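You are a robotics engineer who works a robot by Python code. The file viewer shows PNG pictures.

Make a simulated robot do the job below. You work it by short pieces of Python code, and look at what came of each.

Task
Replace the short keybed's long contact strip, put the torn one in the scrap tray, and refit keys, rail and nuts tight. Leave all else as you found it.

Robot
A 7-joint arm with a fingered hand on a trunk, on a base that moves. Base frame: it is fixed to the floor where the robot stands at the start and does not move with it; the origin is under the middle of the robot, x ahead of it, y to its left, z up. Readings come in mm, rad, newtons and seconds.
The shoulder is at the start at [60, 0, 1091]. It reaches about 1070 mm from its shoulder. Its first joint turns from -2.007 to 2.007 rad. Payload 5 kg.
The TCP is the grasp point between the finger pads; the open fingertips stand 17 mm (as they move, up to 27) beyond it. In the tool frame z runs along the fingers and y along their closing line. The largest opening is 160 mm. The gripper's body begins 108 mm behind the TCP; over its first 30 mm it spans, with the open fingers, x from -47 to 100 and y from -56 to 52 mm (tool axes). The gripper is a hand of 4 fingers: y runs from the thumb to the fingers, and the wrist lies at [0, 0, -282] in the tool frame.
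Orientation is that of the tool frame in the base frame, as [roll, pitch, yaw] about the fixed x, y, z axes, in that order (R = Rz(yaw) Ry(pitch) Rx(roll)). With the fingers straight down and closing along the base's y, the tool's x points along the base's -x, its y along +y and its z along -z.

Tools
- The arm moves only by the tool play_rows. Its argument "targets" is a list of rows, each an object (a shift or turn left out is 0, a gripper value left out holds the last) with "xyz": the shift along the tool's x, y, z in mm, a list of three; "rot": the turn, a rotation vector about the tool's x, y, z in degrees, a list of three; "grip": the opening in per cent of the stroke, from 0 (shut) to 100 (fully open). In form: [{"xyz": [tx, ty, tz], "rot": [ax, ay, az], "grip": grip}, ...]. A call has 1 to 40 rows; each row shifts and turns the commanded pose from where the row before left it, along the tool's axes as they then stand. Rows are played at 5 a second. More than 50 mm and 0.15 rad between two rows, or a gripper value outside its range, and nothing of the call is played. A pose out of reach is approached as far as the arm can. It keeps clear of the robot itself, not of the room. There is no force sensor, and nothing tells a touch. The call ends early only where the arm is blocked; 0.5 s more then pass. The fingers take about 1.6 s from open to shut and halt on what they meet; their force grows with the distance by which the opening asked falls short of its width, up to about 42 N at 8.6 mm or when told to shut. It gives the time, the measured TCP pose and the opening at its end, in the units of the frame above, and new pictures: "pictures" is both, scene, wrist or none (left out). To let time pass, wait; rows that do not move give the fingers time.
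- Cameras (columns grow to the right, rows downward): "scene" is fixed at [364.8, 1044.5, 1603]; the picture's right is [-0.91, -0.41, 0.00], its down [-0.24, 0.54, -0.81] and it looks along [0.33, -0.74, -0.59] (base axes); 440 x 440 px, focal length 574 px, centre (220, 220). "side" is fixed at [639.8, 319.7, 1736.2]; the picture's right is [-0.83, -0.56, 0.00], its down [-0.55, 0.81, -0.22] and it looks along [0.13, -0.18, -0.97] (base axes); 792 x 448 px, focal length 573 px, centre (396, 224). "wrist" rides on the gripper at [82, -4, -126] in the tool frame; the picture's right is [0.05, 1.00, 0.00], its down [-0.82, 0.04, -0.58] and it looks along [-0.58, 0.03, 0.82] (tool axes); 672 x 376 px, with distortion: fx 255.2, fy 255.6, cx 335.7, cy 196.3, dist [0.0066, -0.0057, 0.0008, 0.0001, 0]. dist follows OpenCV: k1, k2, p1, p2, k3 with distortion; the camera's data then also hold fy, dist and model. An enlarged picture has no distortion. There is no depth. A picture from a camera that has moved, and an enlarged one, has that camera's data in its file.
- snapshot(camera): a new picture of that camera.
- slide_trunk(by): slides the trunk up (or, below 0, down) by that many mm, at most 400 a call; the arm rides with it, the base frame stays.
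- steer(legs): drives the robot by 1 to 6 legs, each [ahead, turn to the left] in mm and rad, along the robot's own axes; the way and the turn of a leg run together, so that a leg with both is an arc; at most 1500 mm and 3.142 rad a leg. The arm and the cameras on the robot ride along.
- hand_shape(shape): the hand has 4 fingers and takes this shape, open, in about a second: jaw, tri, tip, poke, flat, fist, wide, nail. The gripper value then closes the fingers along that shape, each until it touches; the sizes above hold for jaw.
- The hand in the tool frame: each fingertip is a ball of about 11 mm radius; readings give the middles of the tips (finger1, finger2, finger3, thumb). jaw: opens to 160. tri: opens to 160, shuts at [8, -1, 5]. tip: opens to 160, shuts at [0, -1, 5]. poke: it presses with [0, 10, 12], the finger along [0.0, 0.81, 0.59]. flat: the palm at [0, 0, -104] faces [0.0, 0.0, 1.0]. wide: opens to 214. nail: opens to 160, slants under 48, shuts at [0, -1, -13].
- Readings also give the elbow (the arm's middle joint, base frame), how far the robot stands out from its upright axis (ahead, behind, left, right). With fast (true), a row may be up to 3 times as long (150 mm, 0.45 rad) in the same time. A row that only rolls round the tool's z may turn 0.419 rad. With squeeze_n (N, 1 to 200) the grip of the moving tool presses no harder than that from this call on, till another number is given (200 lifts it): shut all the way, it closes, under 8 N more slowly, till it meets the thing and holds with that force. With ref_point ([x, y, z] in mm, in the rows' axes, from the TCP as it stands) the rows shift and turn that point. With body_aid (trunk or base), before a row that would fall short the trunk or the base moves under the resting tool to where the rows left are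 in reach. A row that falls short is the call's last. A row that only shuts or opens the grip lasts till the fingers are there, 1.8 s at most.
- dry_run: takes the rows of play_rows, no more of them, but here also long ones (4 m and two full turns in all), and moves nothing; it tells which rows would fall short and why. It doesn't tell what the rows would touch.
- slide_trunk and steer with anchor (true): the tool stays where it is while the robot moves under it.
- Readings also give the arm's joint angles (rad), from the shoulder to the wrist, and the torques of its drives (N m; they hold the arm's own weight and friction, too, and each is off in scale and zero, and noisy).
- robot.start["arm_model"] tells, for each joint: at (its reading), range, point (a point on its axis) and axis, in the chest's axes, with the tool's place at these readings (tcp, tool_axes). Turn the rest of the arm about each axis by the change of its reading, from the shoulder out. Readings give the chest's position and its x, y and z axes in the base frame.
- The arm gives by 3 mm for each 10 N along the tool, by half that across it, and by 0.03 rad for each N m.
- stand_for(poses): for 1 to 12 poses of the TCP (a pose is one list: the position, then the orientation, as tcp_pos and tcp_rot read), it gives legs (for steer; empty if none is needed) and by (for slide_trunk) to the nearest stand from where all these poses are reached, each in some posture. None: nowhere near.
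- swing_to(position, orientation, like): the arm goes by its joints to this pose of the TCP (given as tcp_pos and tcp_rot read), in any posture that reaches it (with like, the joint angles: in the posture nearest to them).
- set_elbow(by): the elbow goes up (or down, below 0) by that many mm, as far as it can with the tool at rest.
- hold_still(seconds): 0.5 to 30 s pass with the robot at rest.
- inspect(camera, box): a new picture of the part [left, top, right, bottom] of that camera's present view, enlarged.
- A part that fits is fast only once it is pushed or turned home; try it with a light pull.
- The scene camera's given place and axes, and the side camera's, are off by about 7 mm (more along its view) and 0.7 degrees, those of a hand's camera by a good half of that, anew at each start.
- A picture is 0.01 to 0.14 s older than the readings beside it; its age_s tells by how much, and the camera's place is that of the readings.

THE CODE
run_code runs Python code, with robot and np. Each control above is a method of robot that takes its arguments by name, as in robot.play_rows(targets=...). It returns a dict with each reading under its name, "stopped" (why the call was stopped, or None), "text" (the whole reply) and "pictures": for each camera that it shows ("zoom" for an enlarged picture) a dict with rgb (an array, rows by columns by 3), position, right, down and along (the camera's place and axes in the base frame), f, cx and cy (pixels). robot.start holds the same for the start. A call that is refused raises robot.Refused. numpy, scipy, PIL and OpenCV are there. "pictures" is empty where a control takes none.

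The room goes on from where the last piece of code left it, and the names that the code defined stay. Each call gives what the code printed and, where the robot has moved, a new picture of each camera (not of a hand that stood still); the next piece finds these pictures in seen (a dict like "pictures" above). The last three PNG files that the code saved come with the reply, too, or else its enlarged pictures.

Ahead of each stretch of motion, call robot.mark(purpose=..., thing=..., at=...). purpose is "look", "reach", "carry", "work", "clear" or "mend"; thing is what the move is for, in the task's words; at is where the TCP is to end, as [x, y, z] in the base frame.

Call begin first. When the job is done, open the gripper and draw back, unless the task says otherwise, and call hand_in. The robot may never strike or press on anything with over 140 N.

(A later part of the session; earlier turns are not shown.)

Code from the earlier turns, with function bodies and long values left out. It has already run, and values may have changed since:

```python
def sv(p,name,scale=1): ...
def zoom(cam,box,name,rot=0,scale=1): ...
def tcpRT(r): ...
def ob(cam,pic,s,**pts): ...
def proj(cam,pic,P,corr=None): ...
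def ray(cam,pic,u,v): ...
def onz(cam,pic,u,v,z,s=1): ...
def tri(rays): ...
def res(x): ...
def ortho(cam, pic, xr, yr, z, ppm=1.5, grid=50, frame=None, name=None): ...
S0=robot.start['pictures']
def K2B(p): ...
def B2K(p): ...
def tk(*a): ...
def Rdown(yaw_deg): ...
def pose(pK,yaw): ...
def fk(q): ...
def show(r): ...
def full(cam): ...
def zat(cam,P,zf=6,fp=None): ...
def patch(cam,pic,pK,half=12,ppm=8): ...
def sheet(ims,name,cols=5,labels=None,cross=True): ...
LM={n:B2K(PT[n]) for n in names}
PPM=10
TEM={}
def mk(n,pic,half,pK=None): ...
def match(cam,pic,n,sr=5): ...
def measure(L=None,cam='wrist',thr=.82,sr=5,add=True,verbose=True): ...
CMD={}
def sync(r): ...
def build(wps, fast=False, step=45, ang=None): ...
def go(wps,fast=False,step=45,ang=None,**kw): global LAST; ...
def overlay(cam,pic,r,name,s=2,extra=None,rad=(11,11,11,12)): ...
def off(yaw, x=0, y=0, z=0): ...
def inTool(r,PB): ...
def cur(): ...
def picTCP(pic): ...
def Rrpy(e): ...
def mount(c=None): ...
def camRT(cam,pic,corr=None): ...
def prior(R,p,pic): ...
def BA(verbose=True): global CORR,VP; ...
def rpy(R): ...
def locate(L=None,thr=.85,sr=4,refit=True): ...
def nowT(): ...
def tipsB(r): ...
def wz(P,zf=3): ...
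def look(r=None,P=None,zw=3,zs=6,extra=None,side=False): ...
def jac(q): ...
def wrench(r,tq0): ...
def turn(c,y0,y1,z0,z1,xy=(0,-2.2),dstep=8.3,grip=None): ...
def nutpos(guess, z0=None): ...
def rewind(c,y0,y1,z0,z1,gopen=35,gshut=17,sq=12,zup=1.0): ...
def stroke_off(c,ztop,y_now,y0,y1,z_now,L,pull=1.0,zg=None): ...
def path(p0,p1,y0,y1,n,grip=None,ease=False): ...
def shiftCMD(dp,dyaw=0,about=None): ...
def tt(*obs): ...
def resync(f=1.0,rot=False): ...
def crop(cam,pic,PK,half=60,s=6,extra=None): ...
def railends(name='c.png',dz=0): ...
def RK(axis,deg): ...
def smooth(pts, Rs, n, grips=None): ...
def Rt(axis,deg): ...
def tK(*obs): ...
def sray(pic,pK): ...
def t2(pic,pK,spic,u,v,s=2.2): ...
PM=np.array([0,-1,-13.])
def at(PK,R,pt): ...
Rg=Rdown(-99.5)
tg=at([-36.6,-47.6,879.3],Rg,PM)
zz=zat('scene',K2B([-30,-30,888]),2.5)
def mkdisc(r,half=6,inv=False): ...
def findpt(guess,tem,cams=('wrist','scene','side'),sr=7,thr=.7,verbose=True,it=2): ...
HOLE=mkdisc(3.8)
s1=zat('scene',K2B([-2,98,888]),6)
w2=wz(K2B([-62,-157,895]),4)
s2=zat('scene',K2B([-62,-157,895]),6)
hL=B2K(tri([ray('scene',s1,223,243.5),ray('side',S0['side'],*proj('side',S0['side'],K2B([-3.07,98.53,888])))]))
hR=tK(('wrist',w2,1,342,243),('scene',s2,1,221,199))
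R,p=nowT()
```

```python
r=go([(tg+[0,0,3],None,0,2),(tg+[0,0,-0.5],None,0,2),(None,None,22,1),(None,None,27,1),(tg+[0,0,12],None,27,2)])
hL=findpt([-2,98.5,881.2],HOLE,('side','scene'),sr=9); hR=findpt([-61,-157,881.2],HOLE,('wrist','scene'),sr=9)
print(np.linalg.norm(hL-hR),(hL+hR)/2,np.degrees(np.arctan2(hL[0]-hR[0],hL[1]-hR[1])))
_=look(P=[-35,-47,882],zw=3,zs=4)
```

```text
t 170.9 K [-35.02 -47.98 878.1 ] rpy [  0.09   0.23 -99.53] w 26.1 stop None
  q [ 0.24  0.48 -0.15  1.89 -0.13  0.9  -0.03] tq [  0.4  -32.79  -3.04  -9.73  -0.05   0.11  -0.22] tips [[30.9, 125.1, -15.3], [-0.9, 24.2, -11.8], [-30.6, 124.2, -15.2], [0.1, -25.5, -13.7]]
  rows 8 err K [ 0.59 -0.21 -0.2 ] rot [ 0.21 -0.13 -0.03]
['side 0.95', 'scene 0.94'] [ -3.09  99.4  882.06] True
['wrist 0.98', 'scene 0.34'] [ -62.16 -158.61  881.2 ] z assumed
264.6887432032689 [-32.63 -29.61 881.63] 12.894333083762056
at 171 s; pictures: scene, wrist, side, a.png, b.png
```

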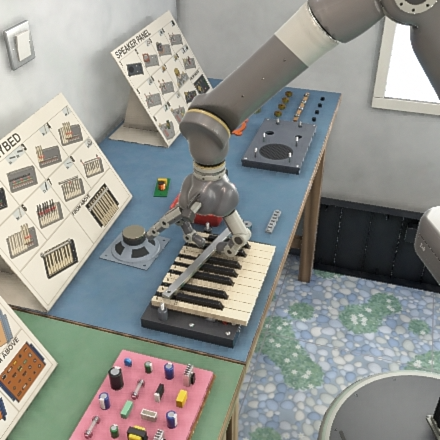

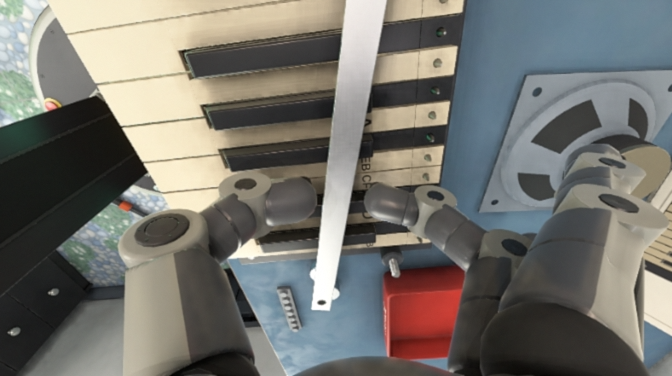

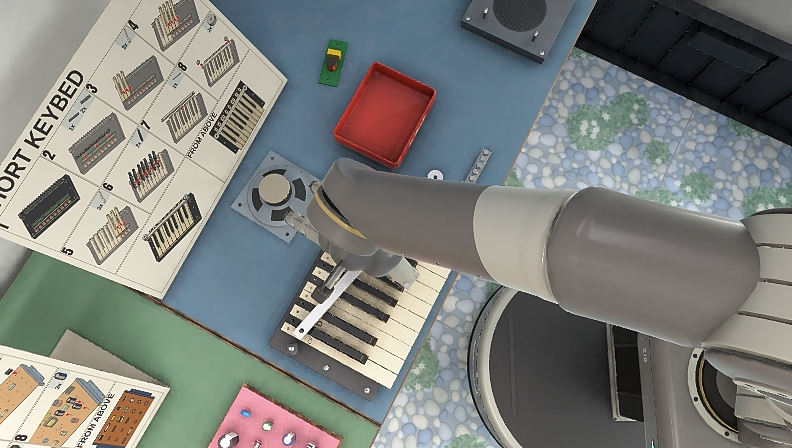

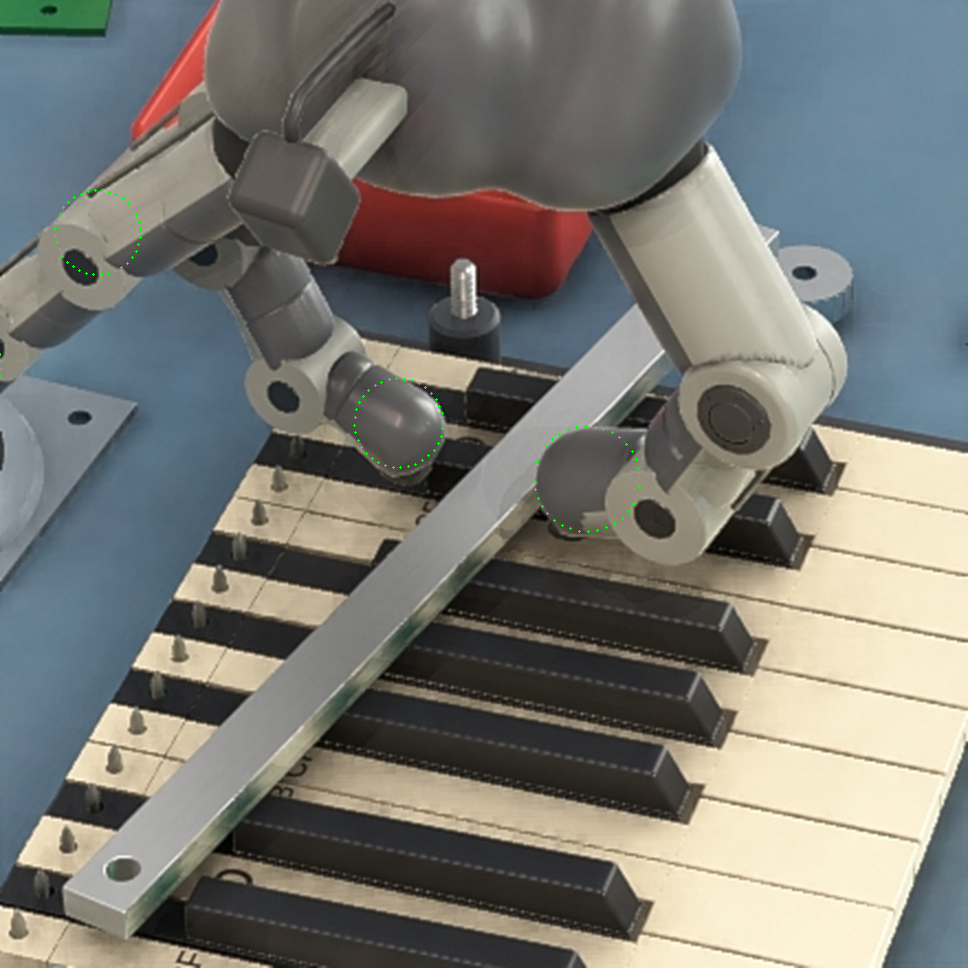

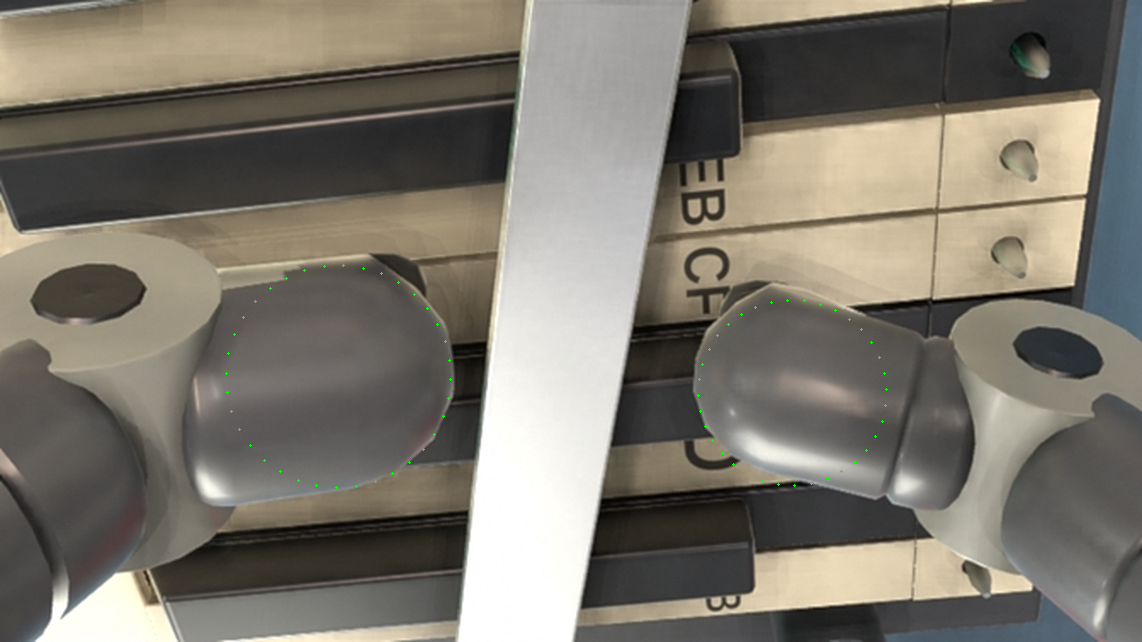

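```python
import inspect as _i
print(CMD)
print(cur())
pics=look()
```

```text
{'R': array([[ 0.05,  1.  ,  0.  ],
       [ 1.  , -0.05,  0.  ],
       [-0.  , -0.  , -1.  ]]), 'p': array([758.99, 218.64, 878.3 ]), 'g': 27}
[-35.61 -47.77 878.3 ]
at 171 s; pictures: a.png, b.png
```

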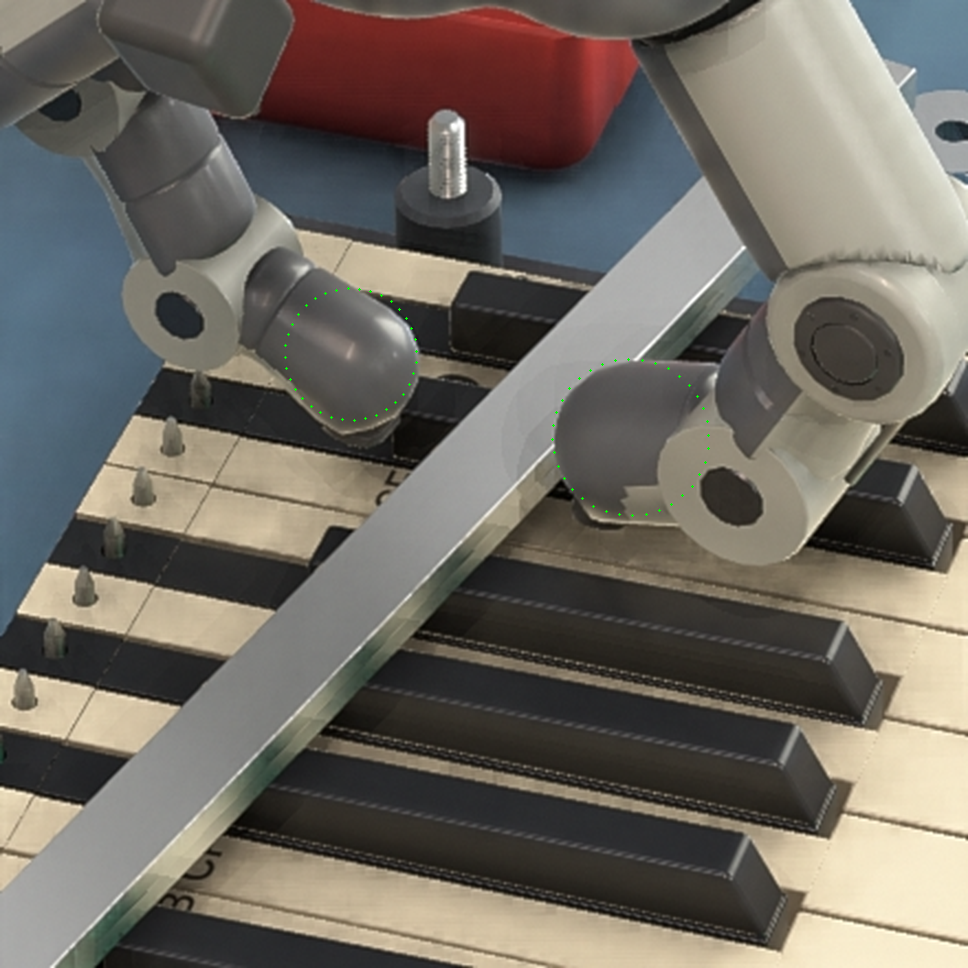

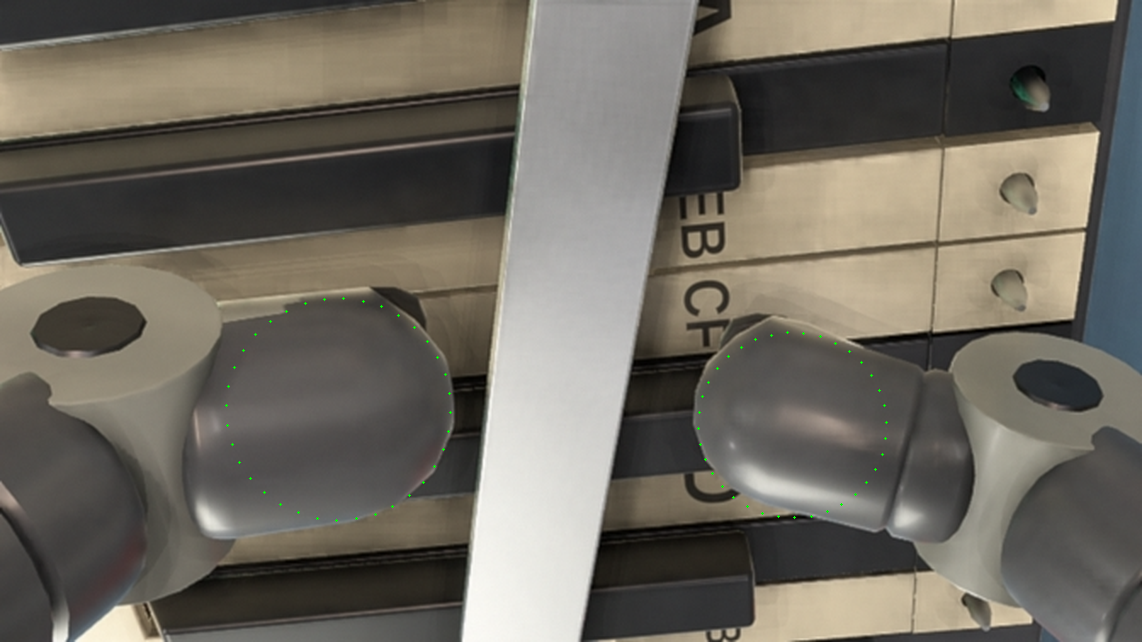

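```python
print(railends() if False else '')
R=Rdown(-102.9)
pc=np.array([-32.3,-28.3,0])+off(-102.9,0,1.0,0); 
print(pc, off(-102.9,0,1,0))
p1=np.array([pc[0],pc[1],877.5]); p2=np.array([pc[0],pc[1],874.0])
robot.mark(purpose="mend",thing="rail",at=[float(x) for x in K2B(p2)])
r=go([(p1,-102.9,26,3),(p2,-102.9,26,2)])
print(r['text'][:600])
print(cur(), B2K(np.array(r['tcp_pos'])))
pics=look()
```

```text
[-31.33 -28.52   0.  ] [ 0.97 -0.22  0.  ]
t 172.2 K [-31.87 -27.4  875.8 ] rpy [  -0.03    0.11 -102.79] w 26.1 stop None
  q [ 0.19  0.51 -0.16  1.87 -0.13  0.9   0.05] tq [  0.87 -34.23  -3.11  -9.45  -0.02  -0.03  -0.27] tips [[30.1, 124.4, -14.9], [-0.9, 24.2, -11.8], [-30.6, 124.2, -15.2], [0.1, -25.5, -13.7]]
  rows 5 err K [-0.55  1.12  1.8 ] rot [0.12 0.01 0.11]
time: 172.2
tcp_pos: [760.4, 239.3, 875.8]
tcp_rot: [-3.141, -0.002, 1.461]
width: 26.1
shape: nail
fingertips: [[30.1, 124.4, -14.9], [-0.9, 24.2, -11.8], [-30.6, 124.2, -15.2], [0.1, -25.5, -13.7]]
joint angles: [0.192, 0.506, -0.159, 1.871, -0.126, 0.904, 0.054]
joint torques: [0.87, -34.23, -3.11, -9.45, -0.02, -0.03, -0.27]
elbow: [464.2, 176.9, 1411.2]
joints allow a turn about the tool's z of: [4.712, -3.665]
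trunk travel left (down, up): [-700.0, 290.0]
robot x, y, heading: [207.2, 63.1, 0.595]
stands out: [688.0, 302.0, 345.0, 345.0]
chest position: [207.8, 64.4, 1091.2]
chest axes: [
[-31.33 -28.52 874.  ] [-31.87 -27.4  875.8 ]
at 172 s; pictures: scene, wrist, side, a.png, b.png
```

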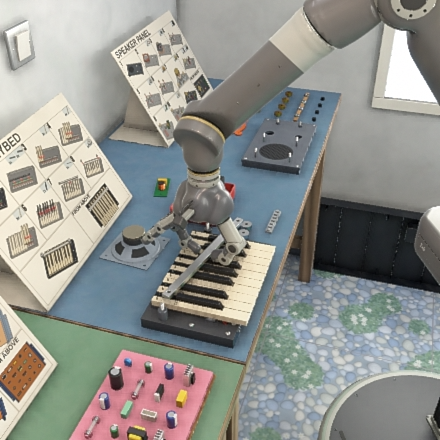

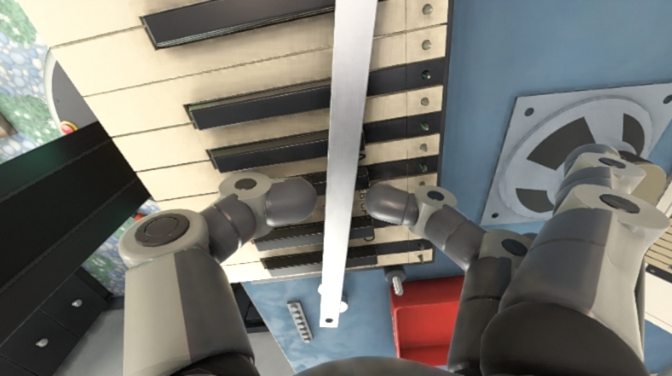

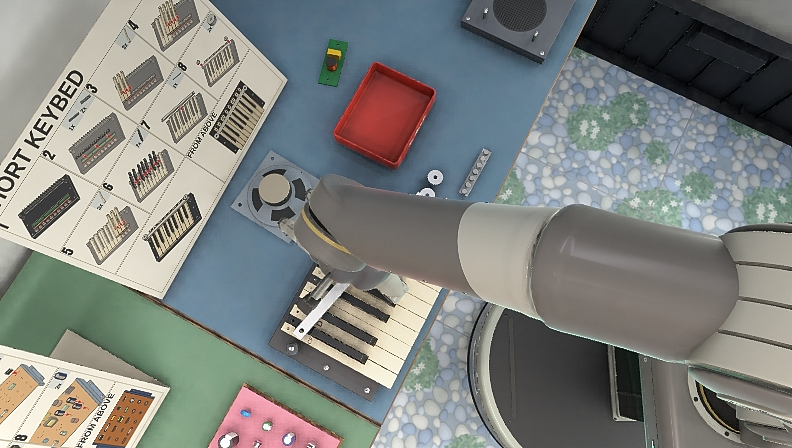

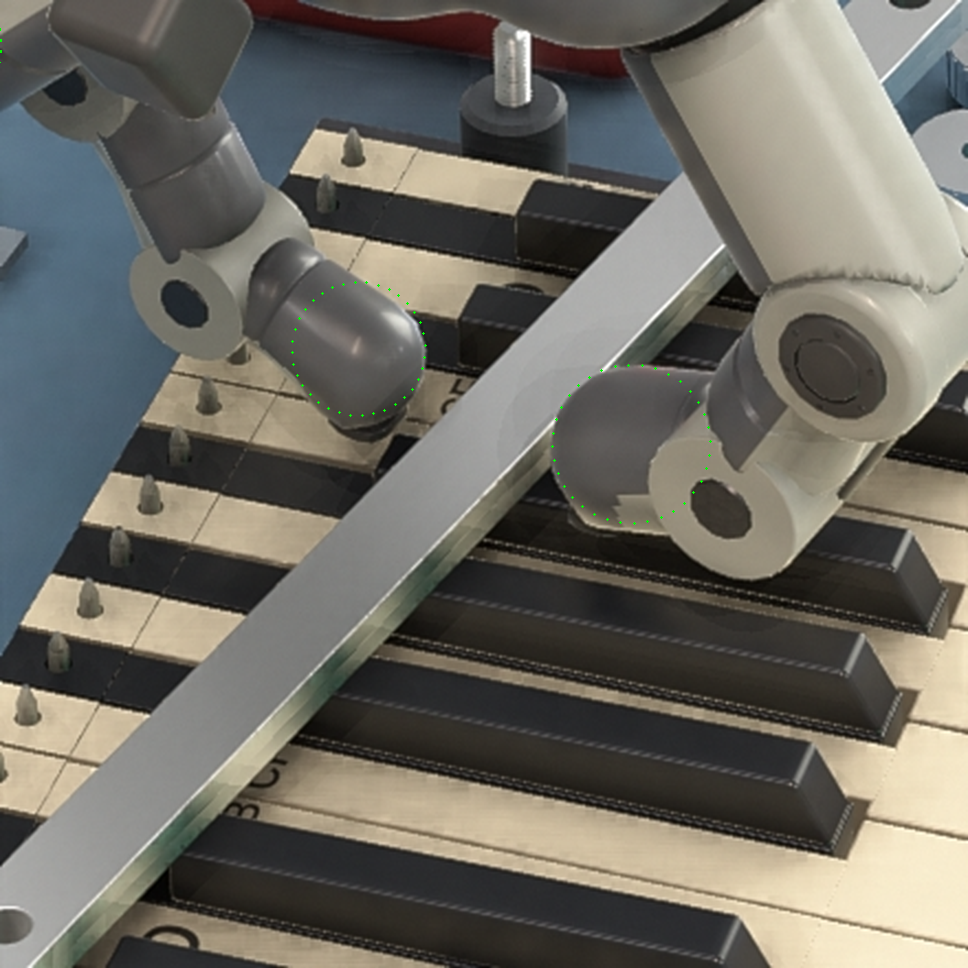

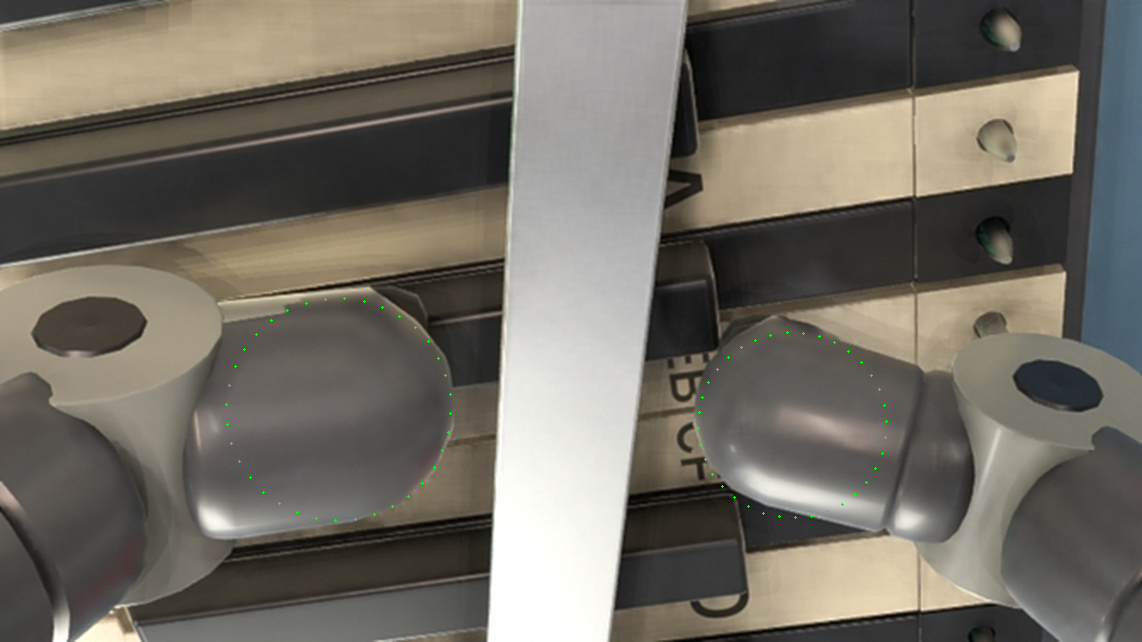

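```python
print(LM.keys())
try: print(locate())
except Exception as e: print('E',e)
try: print(railends())
except Exception as e: print('E',e)
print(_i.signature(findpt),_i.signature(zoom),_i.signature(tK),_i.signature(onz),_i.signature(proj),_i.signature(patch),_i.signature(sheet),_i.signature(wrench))
```

```text
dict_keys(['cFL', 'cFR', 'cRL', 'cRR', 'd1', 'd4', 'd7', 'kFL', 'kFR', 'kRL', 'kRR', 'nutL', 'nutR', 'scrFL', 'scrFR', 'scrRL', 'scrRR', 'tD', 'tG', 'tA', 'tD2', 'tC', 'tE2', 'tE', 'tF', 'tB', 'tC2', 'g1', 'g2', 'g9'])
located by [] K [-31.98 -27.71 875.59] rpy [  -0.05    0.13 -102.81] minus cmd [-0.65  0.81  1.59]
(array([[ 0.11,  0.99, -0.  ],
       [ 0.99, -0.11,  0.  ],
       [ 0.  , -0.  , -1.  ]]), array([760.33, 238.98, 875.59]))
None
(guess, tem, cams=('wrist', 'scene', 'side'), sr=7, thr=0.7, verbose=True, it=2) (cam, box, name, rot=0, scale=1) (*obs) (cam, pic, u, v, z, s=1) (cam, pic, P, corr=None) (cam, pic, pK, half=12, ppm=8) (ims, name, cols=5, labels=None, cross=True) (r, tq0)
at 172 s; pictures: c.png
```

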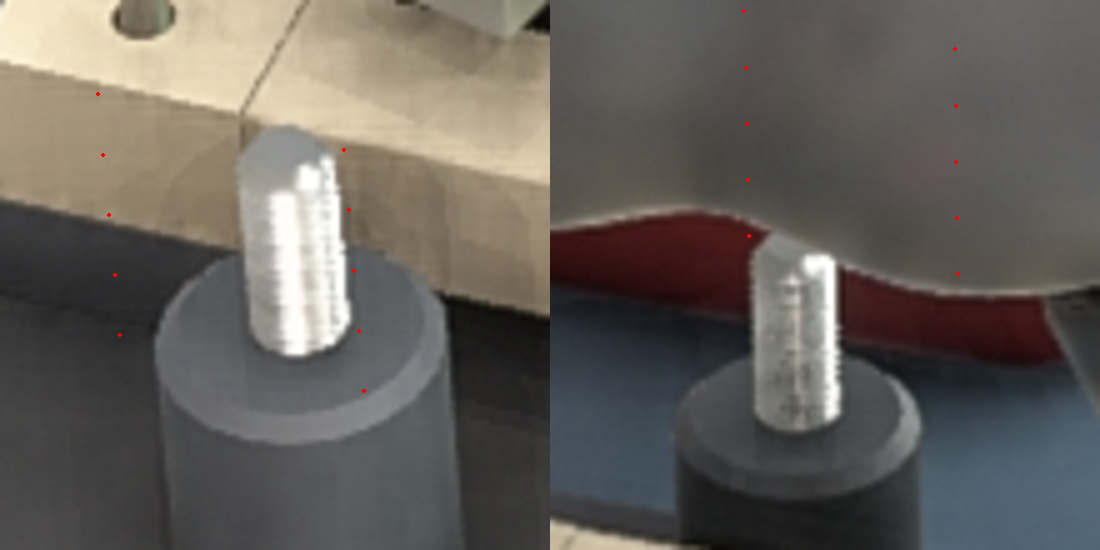

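```python
try: print(locate(['tC','tD','tE','tF','tG','tA','tB','tC2','tD2','tE2','kFL','kFR','g1','g2','g9','scrRR','scrFR']))
except Exception as e: print('E',e)
for g in [(-3.1,99.4,881.4),(-61.6,-156,881.4)]:
    try: print(findpt(np.array(g),HOLE))
    except Exception as e: print('E',e)
```

```text
located by [] K [-31.98 -27.71 875.59] rpy [  -0.05    0.13 -102.81] minus cmd [-0.65  0.81  1.59]
(array([[ 0.11,  0.99, -0.  ],
       [ 0.99, -0.11,  0.  ],
       [ 0.  , -0.  , -1.  ]]), array([760.33, 238.98, 875.59]))
['wrist 0.00', 'scene 0.94', 'side 0.94'] [ -3.11  99.41 882.06] True
[ -3.11  99.41 882.06]
['wrist 0.97', 'scene 0.92', 'side 0.56'] [ -62.23 -155.62  883.01] True
[ -62.23 -155.62  883.01]
at 172 s; pictures: 710_zoom.png, 711_zoom.png, 712_zoom.png
```

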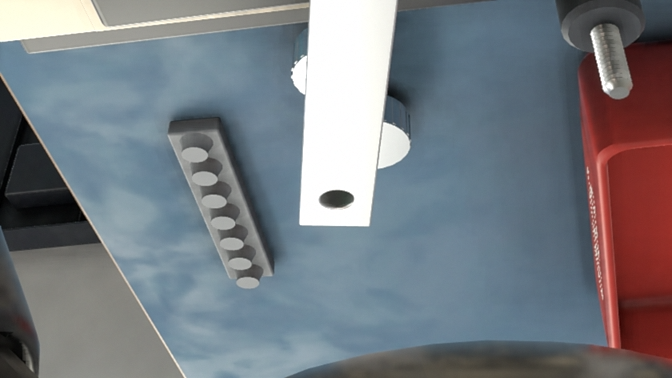

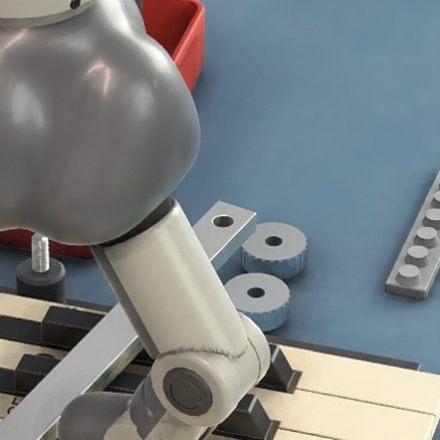

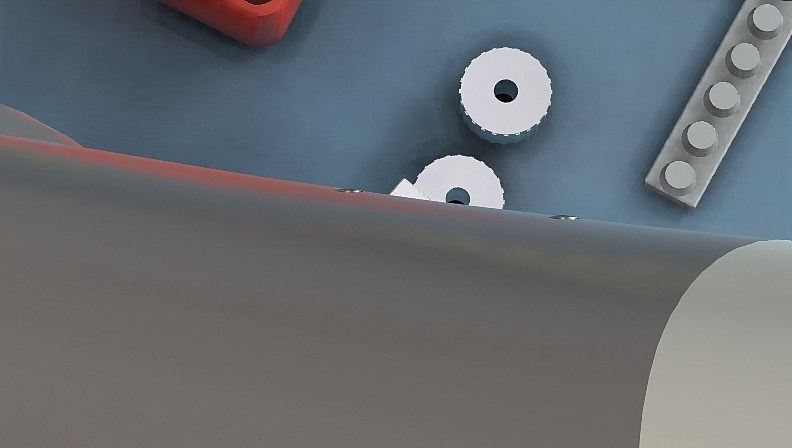

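```python
p=cur().copy(); p[2]-=0.8
r=go([(None,None,21,1),(p,None,21,1),(None,None,0,1),(None,None,0,3)],squeeze_n=6)
pics=look()
```

```text
t 174.5 K [-31.29 -28.48 875.  ] rpy [  -0.03    0.11 -102.79] w 9.7 stop None
  q [ 0.19  0.51 -0.16  1.87 -0.12  0.9   0.05] tq [  0.8  -33.18  -3.35  -9.35  -0.2   -0.01  -0.29] tips [[29.8, 107.1, -2.4], [0.2, 14.8, -11.8], [-30.2, 107.6, -1.9], [0.0, -19.5, -13.5]]
  rows 6 err K [0.04 0.05 1.8 ] rot [0.12 0.01 0.11]
at 175 s; pictures: scene, wrist, side, a.png, b.png
```

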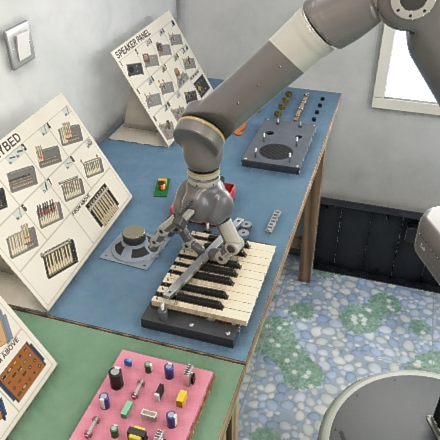

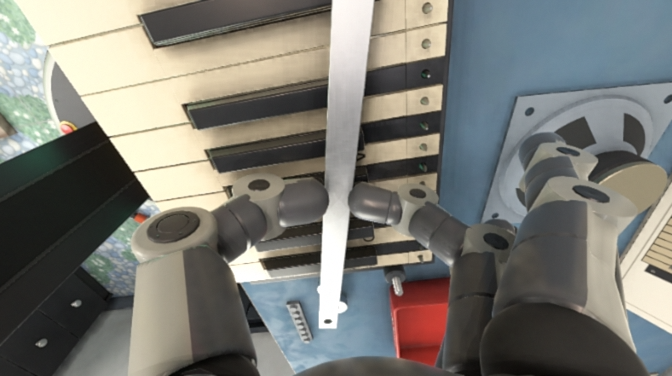

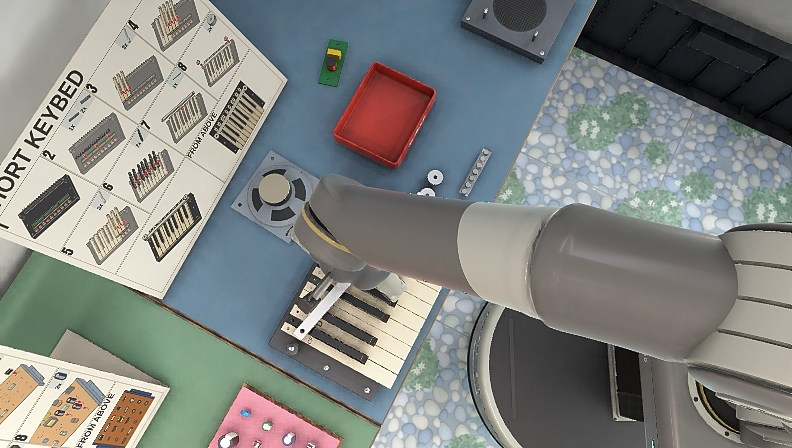

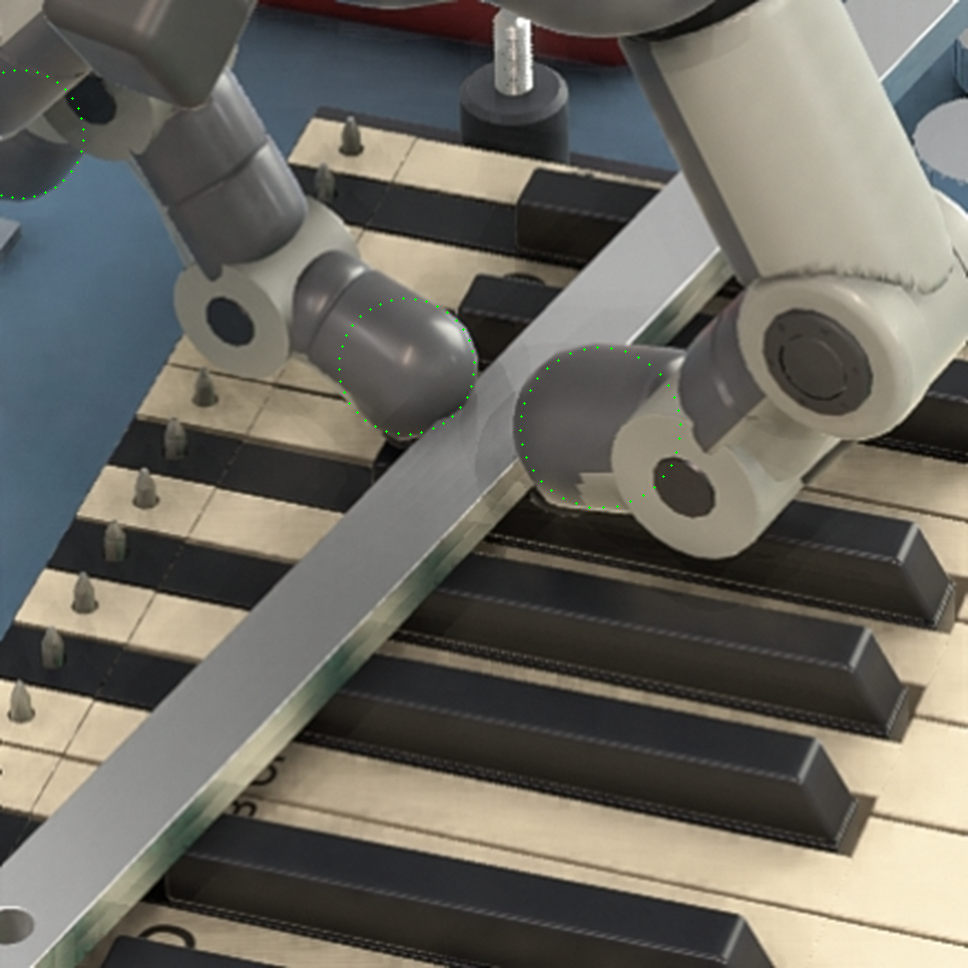

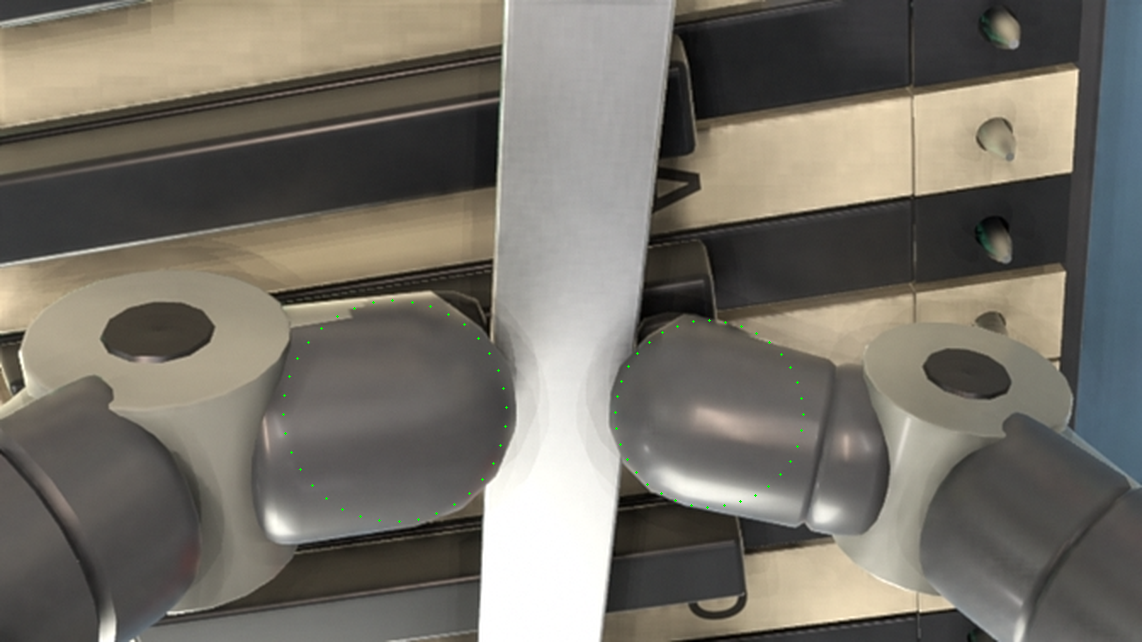

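```python
robot.mark(purpose="carry",thing="rail",at=[float(x) for x in K2B(np.array([-31.3,-28.5,882]))])
p=cur().copy(); p[2]=881.0
r=go([(p,None,0,2)])
s=robot.snapshot(camera='scene'); print(s.get('time'),s.get('width'))
pics=look()
s=robot.snapshot(camera='scene'); print(s.get('time'),s.get('width'))
```

```text
t 175.4 K [-32.  -28.5 880.4] rpy [  -0.03    0.11 -102.79] w 7.6 stop None
  q [ 0.19  0.5  -0.16  1.87 -0.13  0.92  0.05] tq [  0.66 -34.57  -3.09  -9.83  -0.07   0.13  -0.26] tips [[30.3, 97.3, 3.1], [-0.1, 12.4, -11.7], [-30.3, 101.8, 1.8], [-0.2, -18.2, -14.5]]
  rows 2 err K [-0.67  0.03 -0.6 ] rot [0.12 0.01 0.11]
None None
None None
at 175 s; pictures: scene, wrist, side, a.png, b.png
```

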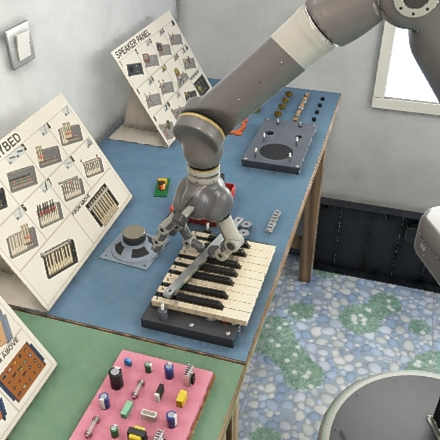

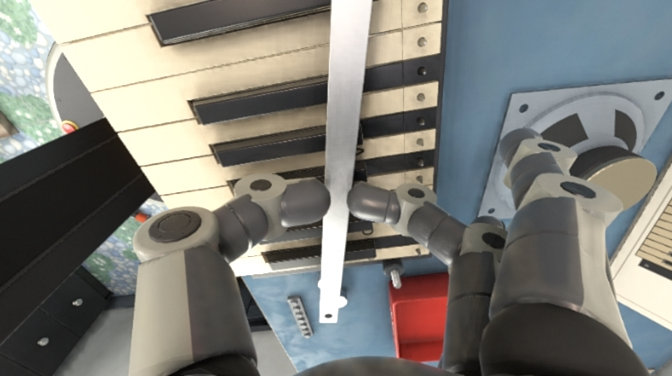

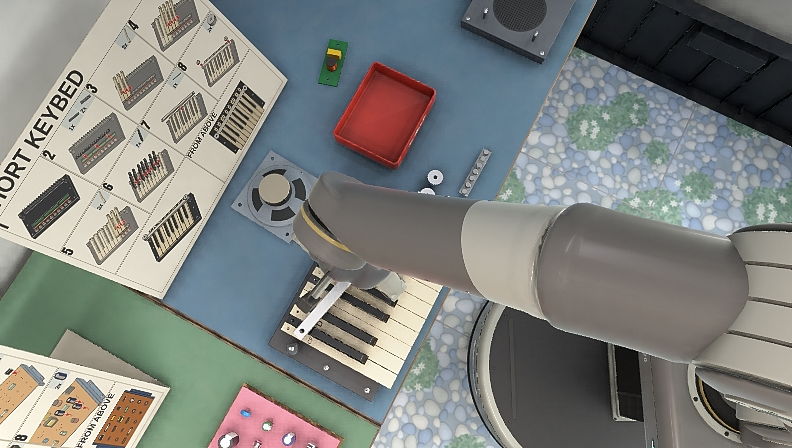

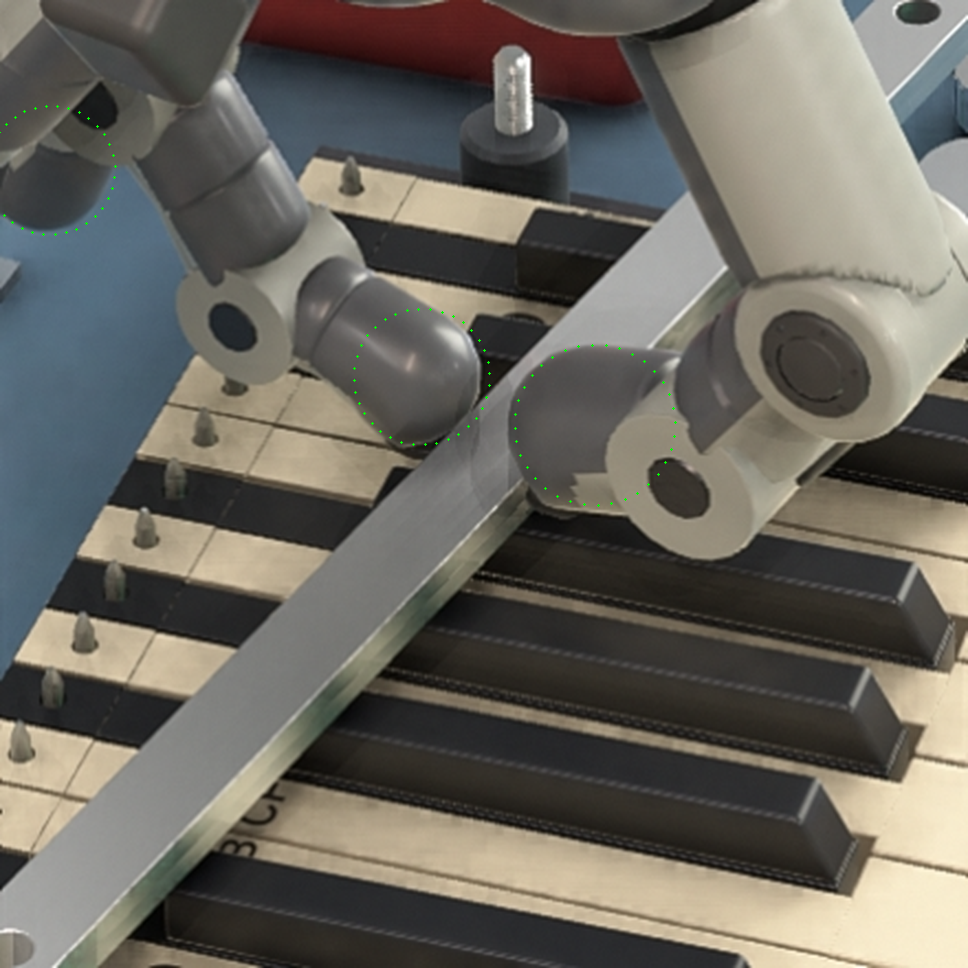

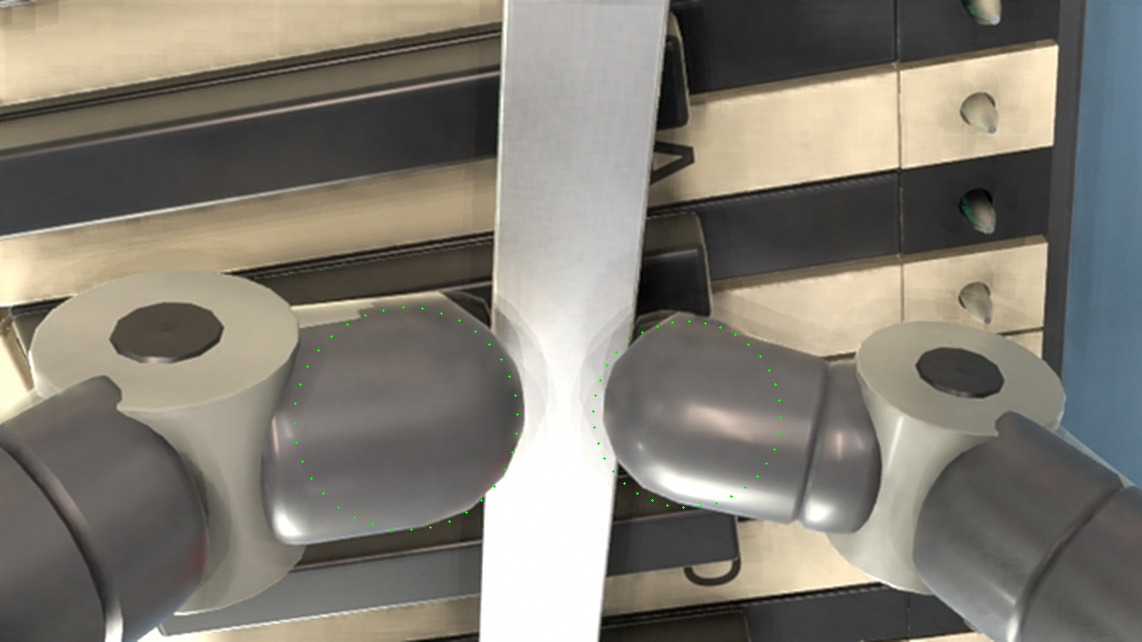

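```python
def holes(gl,gr):
    o=[]
    for g in (gl,gr):
        try: o.append(np.array(findpt(np.array(g),HOLE)))
        except Exception as e: print('E',e); o.append(None)
    return o
h=holes((-3.5,99.4,885),(-62.6,-155.6,885))
r=robot.hold_still(seconds=1.0); LAST=r; print(r['time'],r['width'],r['fingertips'])
h2=holes(h[0],h[1])
pics=look()
```

```text
['wrist 0.00', 'scene 0.93', 'side 0.93'] [ -4.43  99.17 885.23] True
['wrist 0.96', 'scene 0.91', 'side 0.54'] [ -62.72 -155.79  884.86] True
176.4 7.8 [[29.7, 95.0, 4.0], [-0.1, 12.4, -11.7], [-30.4, 95.3, 3.6], [-0.2, -18.2, -14.5]]
['wrist 0.00', 'scene 0.95', 'side 0.92'] [ -4.52  99.18 885.02] True
['wrist 0.97', 'scene 0.93', 'side 0.55'] [ -62.62 -155.92  884.58] True
at 176 s; pictures: scene, wrist, side, a.png, b.png
```

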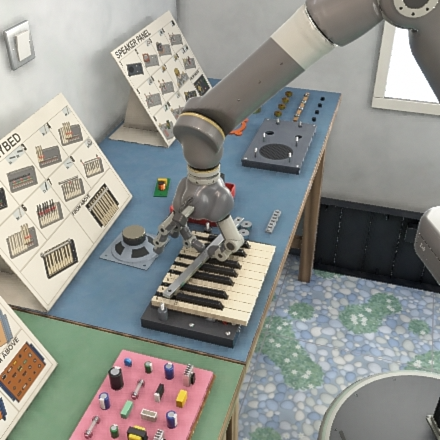

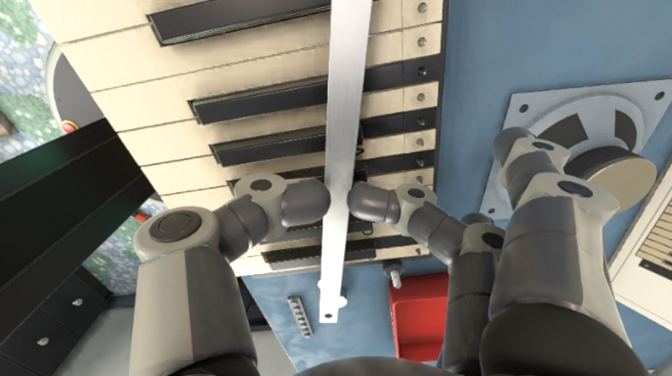

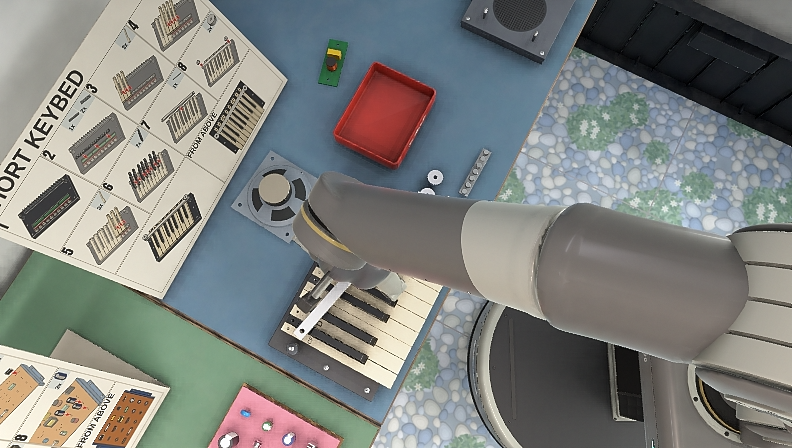

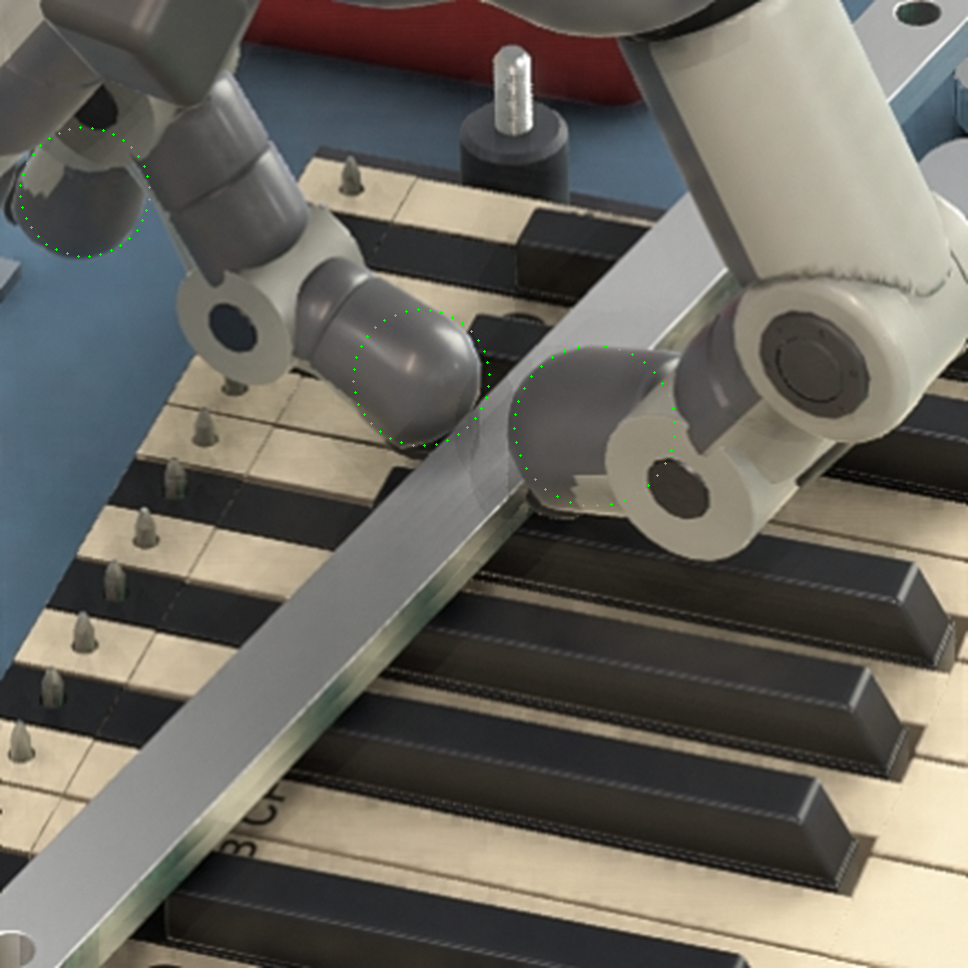

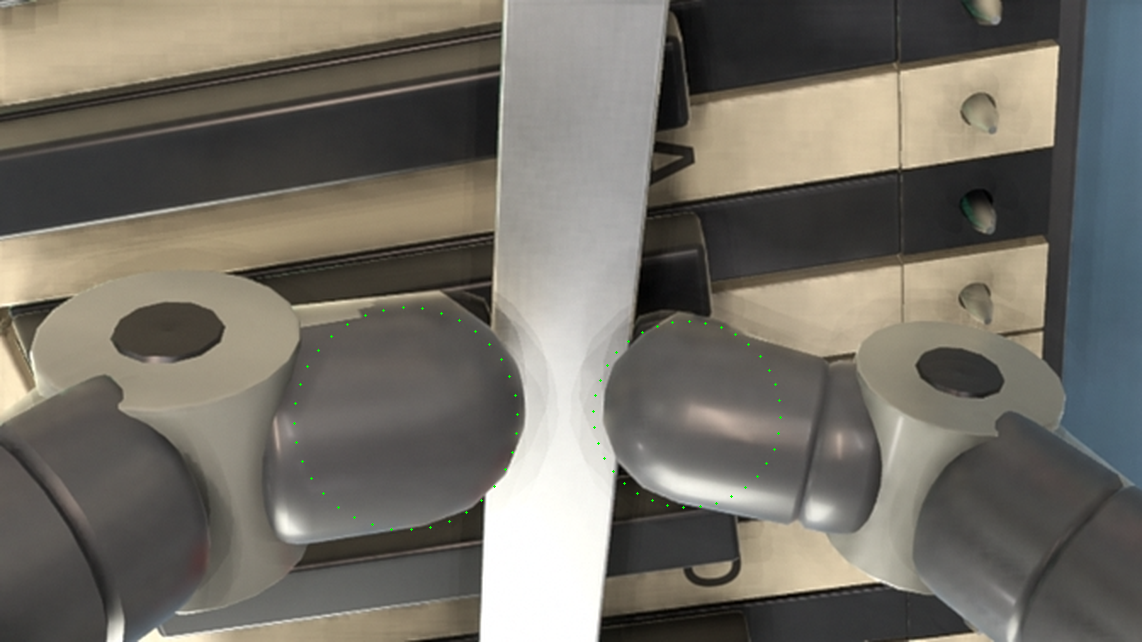

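```python
Rp=Rdown(0)@Rt('x',-8)
print(off(Rp,0,95,4), off(Rp,0,-42,-10))
p0=cur().copy()
pts=[p0,np.array([-33,-40,898]),np.array([-42,-180,906]),np.array([-50,-340,896]),np.array([-52,-415,860]),np.array([-52,-421,829])]
W=smooth(pts,(CMD['R'],Rp,(0.12,0.85)),22)
pp=p0;Rq=CMD['R']
from scipy.spatial.transform import Rotation as RO
for w in W:
    Rw=w[1] if not np.isscalar(w[1]) else Rdown(w[1])
    print(np.round(w[0],1),round(float(np.linalg.norm(w[0]-pp)),1),round(np.degrees(np.linalg.norm(RO.from_matrix(Rq.T@Rw).as_rotvec())),1),w[2:]); pp=w[0];Rq=Rw
s=robot.snapshot(camera='side')['pictures']['side']
ortho('side',s,(-230,240),(-560,-100),822,ppm=2,grid=50,frame=K2B,name='a.png')
```

```text
[-0.   94.63  9.26] [  0.   -42.98   4.06]
[-31.9 -32.7 886.2] 6.7 0.0 (None, 1)
[-32.7 -39.8 892.9] 9.8 0.0 (None, 1)
[-33.7 -51.4 897.7] 12.6 1.4 (None, 1)
[-34.8 -67.7 899.5] 16.5 4.6 (None, 1)
[-36.  -87.1 900.7] 19.5 5.4 (None, 1)
[ -37.4 -108.7  901.9] 21.7 6.1 (None, 1)
[ -38.9 -132.1  903.3] 23.5 6.7 (None, 1)
[ -40.5 -157.   904.7] 25.0 7.1 (None, 1)
[ -42.1 -183.   905.4] 26.1 7.4 (None, 1)
[ -43.5 -209.8  904.1] 26.8 7.6 (None, 1)
[ -44.8 -236.9  902.4] 27.2 7.7 (None, 1)
[ -46.2 -264.   900.7] 27.2 7.7 (None, 1)
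[ -47.5 -290.8  899.1] 26.8 7.5 (None, 1)
[ -48.8 -316.8  897.4] 26.1 7.2 (None, 1)
[ -49.9 -341.2  893.8] 24.7 6.8 (None, 1)
[ -50.6 -362.8  885. ] 23.3 6.3 (None, 1)
[ -51.1 -382.3  875.7] 21.7 5.7 (None, 1)
[ -51.6 -399.6  867. ] 19.3 4.9 (None, 1)
[ -51.9 -411.6  857.3] 15.5 2.9 (None, 1)
[ -52.  -417.2  845.8] 12.7 0.0 (None, 1)
[ -52.  -419.6  835.8] 10.4 0.0 (None, 1)
[ -52. -421.  829.] 6.9 0.0 (None, 1)
at 176 s; pictures: a.png
```

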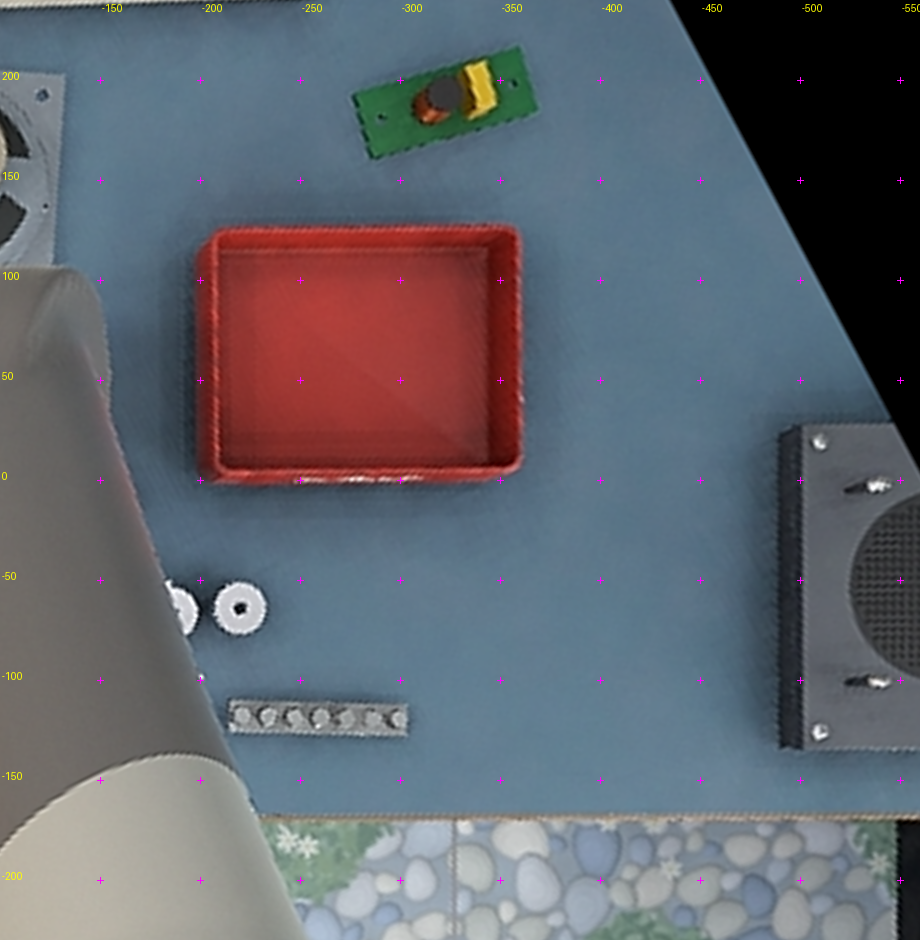

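```python
robot.mark(purpose="carry",thing="rail",at=[float(x) for x in K2B(np.array([-52,-421,824.]))])
r=go(W)
pics=look(zs=3)
```

```text
t 181.3 K [ -51.78 -420.27  830.2 ] rpy [8.   0.17 0.12] w 7.7 stop None
  q [ 1.21  0.75  0.16  1.58 -0.28  1.05 -2.47] tq [  0.52 -41.87  -1.03  -9.72   0.14   0.39  -0.23] tips [[29.7, 95.0, 4.0], [-0.1, 12.4, -11.7], [-30.4, 95.3, 3.6], [-0.2, -18.2, -14.5]]
  rows 22 err K [0.22 0.73 1.2 ] rot [-0.    0.17  0.12]
at 181 s; pictures: scene, wrist, side, a.png, b.png
```

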